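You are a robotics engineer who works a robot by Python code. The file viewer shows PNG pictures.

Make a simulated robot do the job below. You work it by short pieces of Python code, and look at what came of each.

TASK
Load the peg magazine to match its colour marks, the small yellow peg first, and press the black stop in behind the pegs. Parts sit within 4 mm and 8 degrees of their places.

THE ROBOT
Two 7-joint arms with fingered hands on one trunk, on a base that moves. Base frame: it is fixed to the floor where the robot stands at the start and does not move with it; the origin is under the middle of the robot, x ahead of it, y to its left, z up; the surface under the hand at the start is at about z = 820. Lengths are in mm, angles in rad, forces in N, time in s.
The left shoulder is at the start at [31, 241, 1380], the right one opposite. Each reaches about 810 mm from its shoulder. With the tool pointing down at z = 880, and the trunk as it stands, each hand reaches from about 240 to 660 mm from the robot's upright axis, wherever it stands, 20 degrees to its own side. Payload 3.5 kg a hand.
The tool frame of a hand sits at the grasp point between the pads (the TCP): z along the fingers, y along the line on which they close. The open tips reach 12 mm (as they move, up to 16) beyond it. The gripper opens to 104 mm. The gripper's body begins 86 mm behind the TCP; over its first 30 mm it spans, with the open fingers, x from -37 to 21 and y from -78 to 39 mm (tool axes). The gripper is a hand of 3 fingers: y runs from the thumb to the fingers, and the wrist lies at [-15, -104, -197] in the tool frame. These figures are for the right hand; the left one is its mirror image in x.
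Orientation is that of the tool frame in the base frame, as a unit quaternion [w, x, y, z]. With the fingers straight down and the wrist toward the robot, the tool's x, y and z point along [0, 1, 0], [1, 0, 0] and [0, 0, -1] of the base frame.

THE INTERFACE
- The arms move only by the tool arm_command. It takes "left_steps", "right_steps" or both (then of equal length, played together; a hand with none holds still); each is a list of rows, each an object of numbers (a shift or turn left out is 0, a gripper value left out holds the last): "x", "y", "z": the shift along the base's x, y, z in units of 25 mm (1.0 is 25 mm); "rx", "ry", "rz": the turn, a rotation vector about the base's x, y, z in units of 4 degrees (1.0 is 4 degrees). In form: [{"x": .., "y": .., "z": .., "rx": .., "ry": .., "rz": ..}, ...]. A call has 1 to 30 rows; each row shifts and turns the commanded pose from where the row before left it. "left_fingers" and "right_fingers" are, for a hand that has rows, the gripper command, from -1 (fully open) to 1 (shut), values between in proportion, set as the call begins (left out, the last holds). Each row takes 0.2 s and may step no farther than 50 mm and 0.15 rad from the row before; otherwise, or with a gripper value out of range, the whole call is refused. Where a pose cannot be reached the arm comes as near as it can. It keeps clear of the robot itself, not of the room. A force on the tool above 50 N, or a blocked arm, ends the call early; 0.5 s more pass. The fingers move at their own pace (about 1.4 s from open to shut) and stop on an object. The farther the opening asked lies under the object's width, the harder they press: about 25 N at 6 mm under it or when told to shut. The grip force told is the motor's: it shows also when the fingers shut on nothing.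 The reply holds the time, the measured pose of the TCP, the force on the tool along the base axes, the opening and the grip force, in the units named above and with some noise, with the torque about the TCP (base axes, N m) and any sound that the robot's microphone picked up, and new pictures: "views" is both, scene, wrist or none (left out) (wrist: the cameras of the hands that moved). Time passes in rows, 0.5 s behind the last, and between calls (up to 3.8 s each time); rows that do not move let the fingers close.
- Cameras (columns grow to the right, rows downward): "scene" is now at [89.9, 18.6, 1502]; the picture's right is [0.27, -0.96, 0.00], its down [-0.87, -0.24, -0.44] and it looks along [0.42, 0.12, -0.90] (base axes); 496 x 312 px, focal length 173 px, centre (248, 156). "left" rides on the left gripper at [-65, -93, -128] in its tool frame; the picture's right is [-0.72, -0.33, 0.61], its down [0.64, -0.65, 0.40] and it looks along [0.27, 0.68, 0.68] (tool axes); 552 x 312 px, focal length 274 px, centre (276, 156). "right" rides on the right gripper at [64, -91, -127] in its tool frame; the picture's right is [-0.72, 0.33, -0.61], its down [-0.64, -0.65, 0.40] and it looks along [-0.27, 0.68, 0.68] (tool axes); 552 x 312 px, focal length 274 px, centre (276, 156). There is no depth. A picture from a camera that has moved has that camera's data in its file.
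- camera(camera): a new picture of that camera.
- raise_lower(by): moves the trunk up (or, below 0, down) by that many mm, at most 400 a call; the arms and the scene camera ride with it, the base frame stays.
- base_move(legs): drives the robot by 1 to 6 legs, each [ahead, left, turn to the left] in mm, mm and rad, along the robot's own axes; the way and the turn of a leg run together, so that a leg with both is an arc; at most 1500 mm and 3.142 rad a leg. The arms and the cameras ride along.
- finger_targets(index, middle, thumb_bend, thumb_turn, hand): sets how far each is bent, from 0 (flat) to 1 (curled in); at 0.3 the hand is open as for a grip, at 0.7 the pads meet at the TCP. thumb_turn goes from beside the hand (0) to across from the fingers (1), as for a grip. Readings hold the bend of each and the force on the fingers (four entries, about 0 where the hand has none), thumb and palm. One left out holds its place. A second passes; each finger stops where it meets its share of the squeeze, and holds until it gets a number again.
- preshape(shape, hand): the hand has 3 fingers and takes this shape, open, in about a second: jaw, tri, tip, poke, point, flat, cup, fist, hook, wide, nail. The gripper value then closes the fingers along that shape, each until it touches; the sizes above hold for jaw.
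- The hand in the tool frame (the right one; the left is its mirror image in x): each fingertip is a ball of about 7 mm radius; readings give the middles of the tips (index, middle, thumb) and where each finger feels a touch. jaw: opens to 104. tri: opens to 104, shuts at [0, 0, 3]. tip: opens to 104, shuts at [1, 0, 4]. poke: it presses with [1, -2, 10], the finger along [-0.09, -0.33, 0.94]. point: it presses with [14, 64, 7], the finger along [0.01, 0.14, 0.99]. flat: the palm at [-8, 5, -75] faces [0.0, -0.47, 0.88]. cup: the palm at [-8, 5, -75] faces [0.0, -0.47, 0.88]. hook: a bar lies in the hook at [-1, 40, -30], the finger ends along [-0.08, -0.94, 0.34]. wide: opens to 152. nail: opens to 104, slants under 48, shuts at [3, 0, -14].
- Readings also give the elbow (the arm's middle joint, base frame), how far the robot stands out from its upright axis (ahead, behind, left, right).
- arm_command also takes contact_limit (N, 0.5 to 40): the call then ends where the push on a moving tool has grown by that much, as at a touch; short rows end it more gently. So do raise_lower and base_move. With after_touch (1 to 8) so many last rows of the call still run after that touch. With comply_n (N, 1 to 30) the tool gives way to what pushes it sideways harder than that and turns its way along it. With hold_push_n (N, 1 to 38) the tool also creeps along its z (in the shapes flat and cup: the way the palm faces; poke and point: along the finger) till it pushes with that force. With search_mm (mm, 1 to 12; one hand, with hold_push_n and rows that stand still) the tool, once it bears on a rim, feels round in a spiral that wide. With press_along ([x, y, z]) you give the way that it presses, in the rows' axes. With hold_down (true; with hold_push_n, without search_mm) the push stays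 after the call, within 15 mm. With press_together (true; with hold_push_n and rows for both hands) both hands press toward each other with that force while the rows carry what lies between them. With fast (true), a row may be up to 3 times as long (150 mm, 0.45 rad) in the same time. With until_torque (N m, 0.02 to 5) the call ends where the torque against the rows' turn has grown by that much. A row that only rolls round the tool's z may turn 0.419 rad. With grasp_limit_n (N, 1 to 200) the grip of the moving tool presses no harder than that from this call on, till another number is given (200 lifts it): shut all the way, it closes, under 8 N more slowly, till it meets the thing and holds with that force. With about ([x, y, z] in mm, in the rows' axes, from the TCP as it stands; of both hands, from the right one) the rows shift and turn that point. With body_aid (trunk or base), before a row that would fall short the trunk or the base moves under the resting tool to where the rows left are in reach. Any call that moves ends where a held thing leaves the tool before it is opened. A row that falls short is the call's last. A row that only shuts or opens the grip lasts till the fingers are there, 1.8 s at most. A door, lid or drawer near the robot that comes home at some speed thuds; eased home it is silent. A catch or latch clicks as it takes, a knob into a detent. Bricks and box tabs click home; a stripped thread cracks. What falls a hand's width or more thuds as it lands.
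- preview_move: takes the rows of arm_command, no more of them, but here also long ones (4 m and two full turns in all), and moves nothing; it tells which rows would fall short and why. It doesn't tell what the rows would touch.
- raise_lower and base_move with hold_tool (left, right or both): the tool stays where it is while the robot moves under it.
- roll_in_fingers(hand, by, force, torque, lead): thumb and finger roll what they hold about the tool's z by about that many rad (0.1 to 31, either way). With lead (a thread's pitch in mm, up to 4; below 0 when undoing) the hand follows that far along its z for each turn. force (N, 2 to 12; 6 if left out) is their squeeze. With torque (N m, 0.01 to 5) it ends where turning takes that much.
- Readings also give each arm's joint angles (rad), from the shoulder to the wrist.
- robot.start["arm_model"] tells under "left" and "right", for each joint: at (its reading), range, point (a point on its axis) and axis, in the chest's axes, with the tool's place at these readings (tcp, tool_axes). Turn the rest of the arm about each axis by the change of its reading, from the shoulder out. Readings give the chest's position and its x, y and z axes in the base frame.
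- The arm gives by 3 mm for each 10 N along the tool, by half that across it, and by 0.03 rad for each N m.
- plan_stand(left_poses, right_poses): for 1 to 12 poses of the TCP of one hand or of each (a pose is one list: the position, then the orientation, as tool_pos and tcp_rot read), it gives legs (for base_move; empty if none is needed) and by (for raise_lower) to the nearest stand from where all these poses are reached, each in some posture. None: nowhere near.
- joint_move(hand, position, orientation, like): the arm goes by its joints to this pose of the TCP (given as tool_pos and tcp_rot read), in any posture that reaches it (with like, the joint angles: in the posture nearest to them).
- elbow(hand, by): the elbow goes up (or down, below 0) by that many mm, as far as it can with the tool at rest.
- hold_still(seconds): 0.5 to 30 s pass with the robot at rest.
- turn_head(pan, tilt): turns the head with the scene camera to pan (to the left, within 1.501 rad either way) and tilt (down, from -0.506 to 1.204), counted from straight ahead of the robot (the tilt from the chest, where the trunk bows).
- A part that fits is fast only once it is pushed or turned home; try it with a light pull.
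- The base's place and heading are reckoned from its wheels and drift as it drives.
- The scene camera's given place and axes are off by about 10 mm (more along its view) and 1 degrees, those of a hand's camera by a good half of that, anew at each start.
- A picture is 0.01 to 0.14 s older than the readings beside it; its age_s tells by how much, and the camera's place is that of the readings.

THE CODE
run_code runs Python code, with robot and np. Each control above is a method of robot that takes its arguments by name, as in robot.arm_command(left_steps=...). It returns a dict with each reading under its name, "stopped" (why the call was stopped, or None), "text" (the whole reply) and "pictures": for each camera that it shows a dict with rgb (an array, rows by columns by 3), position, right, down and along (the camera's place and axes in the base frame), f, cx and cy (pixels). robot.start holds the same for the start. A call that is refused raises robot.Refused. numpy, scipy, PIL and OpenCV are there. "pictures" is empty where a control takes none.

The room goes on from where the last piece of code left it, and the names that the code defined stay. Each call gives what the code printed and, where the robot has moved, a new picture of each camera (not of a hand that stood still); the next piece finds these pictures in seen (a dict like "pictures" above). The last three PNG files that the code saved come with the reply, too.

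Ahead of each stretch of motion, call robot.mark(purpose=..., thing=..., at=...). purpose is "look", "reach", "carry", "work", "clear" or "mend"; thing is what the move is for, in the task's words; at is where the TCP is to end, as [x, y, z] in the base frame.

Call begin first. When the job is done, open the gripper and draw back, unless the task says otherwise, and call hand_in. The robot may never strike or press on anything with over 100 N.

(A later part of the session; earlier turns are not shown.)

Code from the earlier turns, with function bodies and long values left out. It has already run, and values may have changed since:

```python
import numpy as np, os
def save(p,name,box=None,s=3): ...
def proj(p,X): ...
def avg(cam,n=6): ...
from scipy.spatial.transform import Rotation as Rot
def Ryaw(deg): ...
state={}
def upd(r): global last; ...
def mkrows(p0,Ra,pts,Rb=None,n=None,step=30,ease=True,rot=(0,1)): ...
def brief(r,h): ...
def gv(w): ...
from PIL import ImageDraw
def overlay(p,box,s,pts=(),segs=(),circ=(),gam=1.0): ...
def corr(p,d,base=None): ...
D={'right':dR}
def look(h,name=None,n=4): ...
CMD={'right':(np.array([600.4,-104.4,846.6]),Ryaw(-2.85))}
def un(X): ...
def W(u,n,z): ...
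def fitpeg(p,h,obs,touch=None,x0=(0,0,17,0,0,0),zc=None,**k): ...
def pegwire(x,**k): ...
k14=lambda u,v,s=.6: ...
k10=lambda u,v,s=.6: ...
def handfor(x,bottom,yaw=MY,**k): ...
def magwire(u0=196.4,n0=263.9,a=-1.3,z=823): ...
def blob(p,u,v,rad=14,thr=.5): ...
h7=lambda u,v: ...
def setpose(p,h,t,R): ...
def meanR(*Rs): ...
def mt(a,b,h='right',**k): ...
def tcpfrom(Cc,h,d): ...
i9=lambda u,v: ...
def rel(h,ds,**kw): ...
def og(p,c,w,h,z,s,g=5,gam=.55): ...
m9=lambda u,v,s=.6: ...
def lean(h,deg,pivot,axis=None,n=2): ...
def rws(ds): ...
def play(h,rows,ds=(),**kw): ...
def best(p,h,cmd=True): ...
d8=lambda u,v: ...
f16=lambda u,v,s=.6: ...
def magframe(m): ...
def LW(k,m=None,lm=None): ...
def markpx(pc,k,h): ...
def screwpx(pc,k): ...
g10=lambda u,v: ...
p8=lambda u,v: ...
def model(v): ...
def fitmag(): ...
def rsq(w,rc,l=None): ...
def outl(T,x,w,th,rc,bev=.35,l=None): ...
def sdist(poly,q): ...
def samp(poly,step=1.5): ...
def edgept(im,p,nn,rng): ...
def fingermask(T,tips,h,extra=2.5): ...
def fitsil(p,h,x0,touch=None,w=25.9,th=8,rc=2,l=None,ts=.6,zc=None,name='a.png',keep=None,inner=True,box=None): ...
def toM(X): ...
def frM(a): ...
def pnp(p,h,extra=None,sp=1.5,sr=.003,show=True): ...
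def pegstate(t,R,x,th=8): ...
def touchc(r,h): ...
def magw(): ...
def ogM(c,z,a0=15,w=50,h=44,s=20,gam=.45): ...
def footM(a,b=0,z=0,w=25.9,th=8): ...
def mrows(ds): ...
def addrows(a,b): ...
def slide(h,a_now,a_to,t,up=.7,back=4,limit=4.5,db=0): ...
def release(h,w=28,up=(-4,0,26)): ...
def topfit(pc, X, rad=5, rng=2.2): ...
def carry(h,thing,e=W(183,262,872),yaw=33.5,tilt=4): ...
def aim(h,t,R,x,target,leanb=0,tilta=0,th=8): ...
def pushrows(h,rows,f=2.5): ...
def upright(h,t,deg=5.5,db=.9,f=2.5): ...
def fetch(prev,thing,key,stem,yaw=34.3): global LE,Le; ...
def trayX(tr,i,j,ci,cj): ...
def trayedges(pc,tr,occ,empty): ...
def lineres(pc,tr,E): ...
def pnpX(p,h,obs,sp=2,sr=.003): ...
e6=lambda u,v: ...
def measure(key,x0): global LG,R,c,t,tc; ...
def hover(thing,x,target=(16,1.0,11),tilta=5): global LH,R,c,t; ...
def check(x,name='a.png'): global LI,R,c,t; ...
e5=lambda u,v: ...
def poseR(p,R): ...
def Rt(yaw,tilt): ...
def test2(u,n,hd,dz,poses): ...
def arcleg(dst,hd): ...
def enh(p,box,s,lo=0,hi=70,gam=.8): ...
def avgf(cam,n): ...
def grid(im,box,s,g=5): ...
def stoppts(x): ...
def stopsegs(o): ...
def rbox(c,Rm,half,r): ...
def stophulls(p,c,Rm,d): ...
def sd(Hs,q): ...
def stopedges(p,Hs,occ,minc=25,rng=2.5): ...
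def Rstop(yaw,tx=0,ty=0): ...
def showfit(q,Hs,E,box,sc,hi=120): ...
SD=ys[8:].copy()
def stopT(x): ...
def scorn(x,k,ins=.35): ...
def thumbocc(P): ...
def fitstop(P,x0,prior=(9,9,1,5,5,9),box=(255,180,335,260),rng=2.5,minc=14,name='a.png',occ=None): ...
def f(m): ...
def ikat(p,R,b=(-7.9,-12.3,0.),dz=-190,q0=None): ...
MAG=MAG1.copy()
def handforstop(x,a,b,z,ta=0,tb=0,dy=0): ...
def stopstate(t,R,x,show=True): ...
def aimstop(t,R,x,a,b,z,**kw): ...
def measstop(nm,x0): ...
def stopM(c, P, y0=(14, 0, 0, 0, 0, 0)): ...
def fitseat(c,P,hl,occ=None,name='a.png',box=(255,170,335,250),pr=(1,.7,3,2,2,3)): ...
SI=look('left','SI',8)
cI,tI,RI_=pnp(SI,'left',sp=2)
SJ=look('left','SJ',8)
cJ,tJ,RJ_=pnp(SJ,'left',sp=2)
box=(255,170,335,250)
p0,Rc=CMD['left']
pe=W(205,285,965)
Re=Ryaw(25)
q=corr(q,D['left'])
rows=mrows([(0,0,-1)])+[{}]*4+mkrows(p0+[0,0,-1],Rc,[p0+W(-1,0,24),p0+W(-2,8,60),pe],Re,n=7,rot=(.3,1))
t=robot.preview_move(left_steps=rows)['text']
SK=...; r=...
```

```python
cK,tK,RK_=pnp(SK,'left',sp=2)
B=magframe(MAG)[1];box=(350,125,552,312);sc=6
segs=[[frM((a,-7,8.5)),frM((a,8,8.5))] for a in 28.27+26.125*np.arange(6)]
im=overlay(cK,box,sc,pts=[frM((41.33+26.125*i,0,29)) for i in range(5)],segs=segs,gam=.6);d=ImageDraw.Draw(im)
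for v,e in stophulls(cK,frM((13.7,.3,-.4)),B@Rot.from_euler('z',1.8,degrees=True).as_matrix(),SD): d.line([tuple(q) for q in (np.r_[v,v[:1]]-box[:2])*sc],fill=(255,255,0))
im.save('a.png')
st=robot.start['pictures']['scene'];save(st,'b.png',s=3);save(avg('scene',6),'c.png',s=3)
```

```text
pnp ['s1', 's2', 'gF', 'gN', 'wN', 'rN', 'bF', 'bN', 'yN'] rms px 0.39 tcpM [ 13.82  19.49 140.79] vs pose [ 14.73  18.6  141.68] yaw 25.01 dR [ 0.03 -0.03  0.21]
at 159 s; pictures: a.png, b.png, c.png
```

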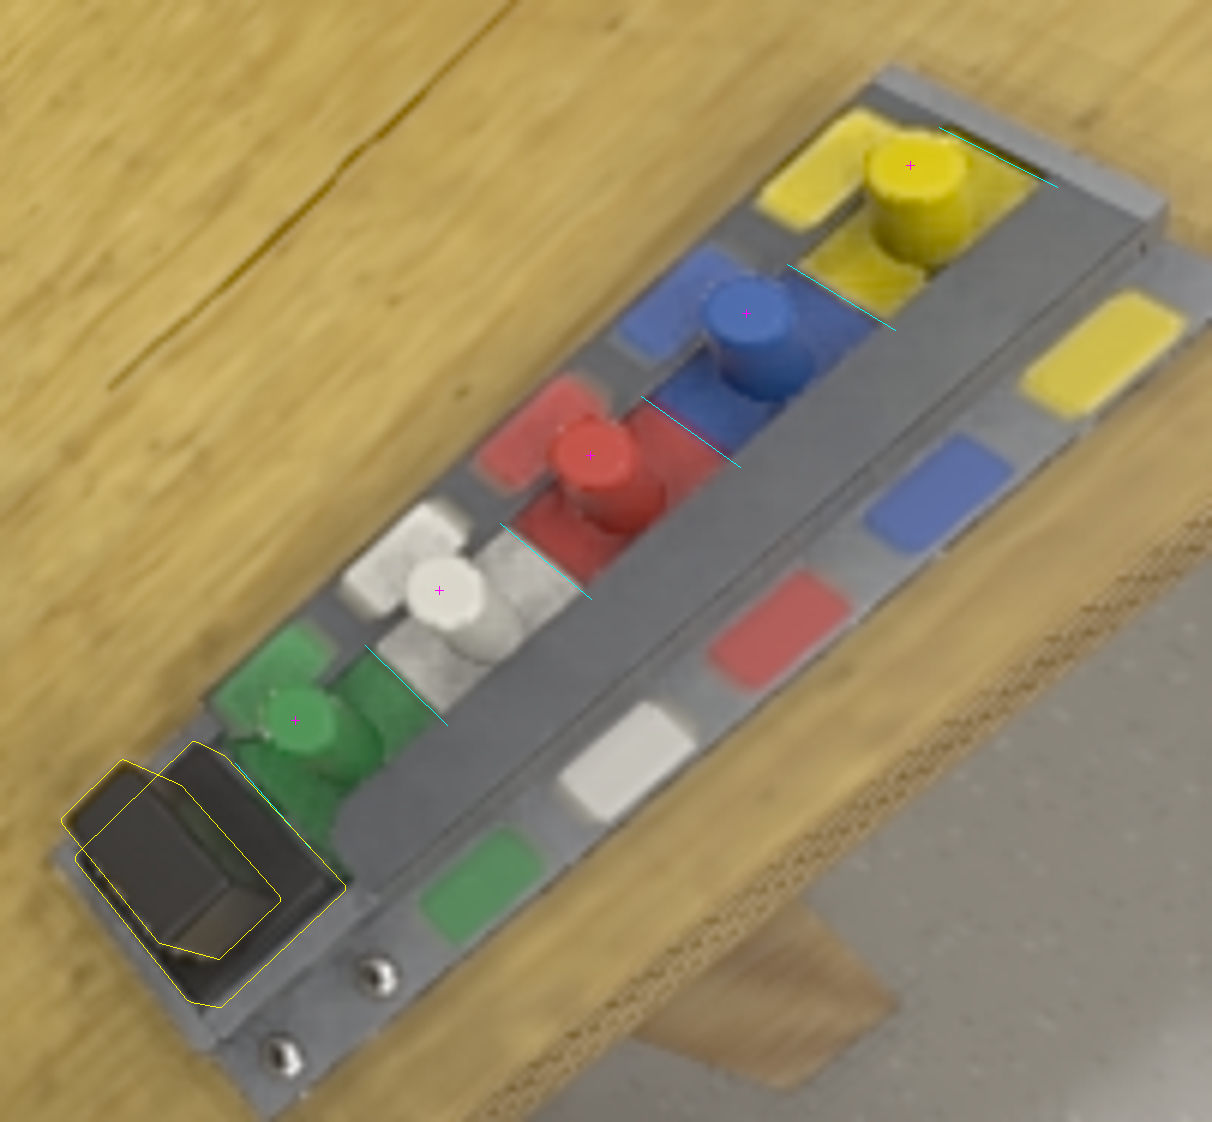

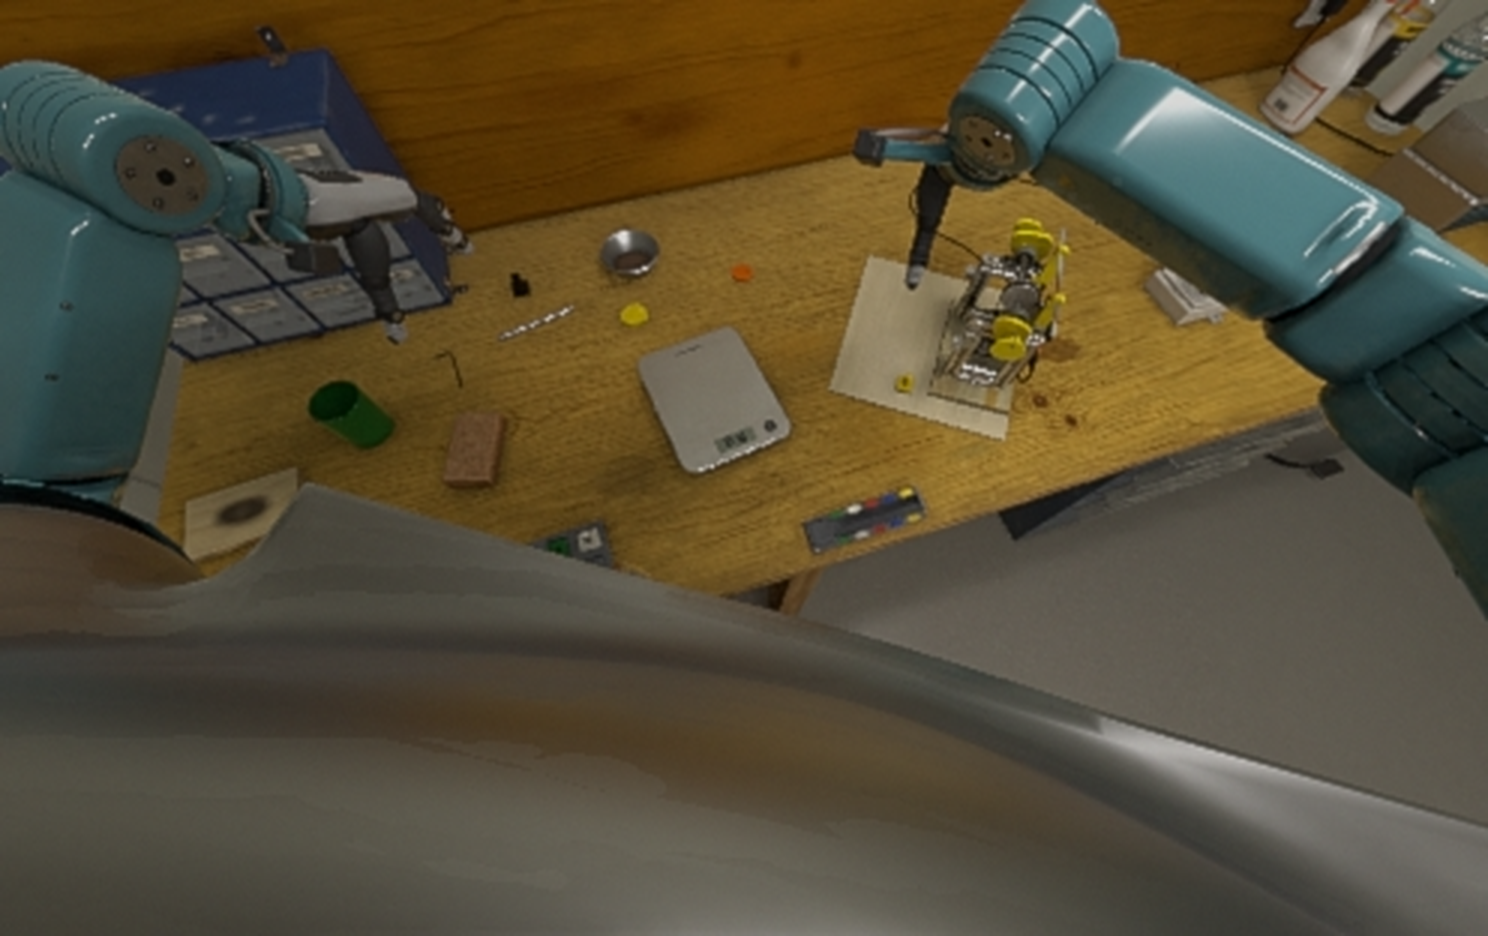

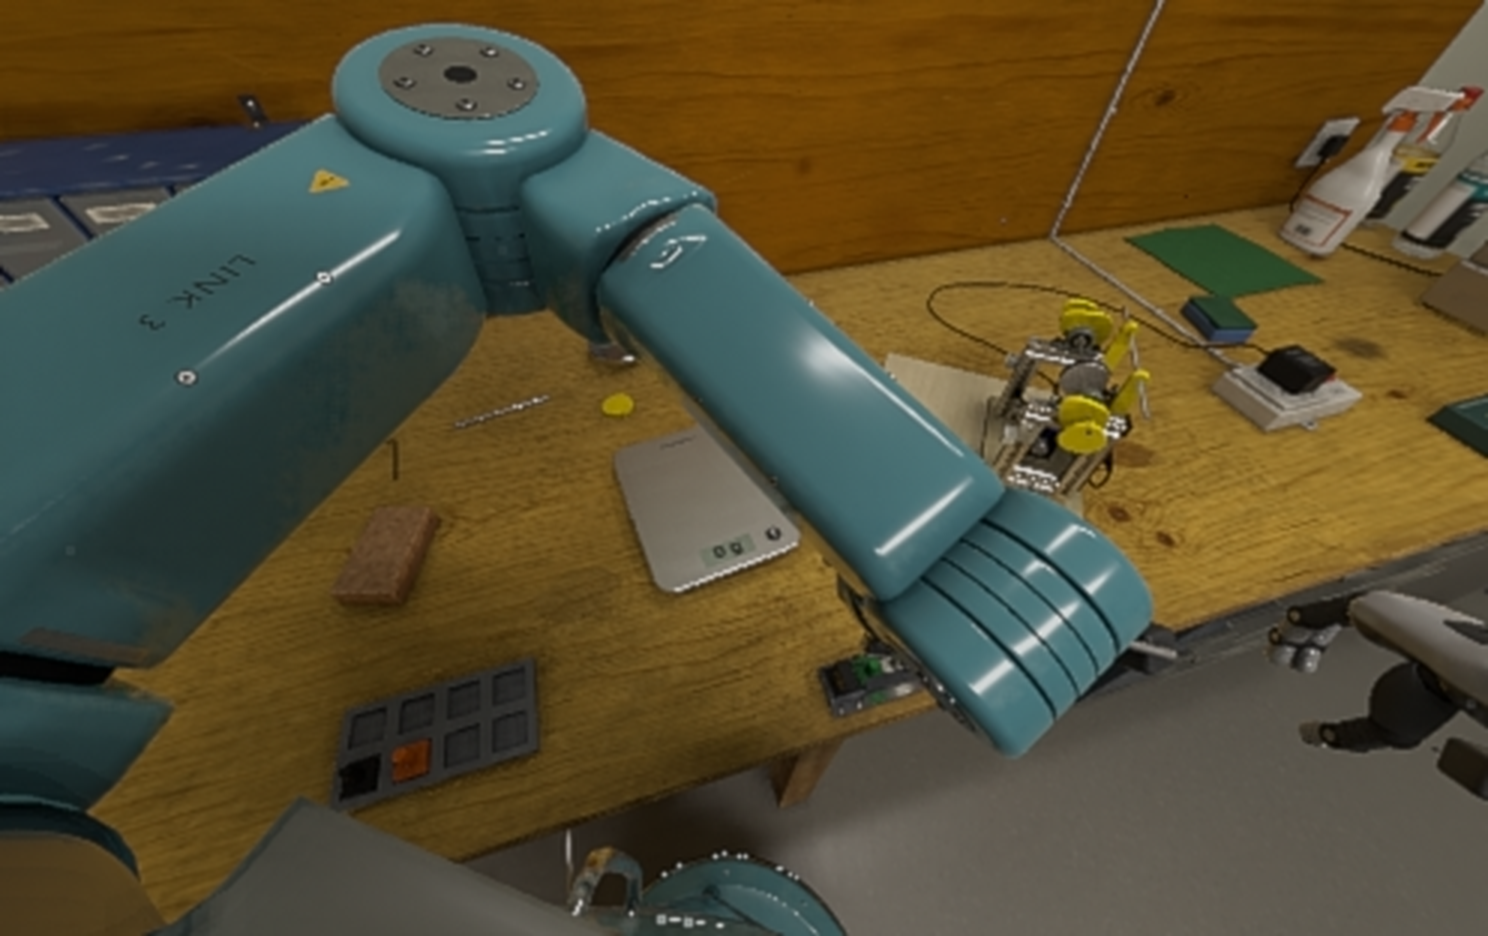

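Request:
hand_in()

```text
Handed in.
```

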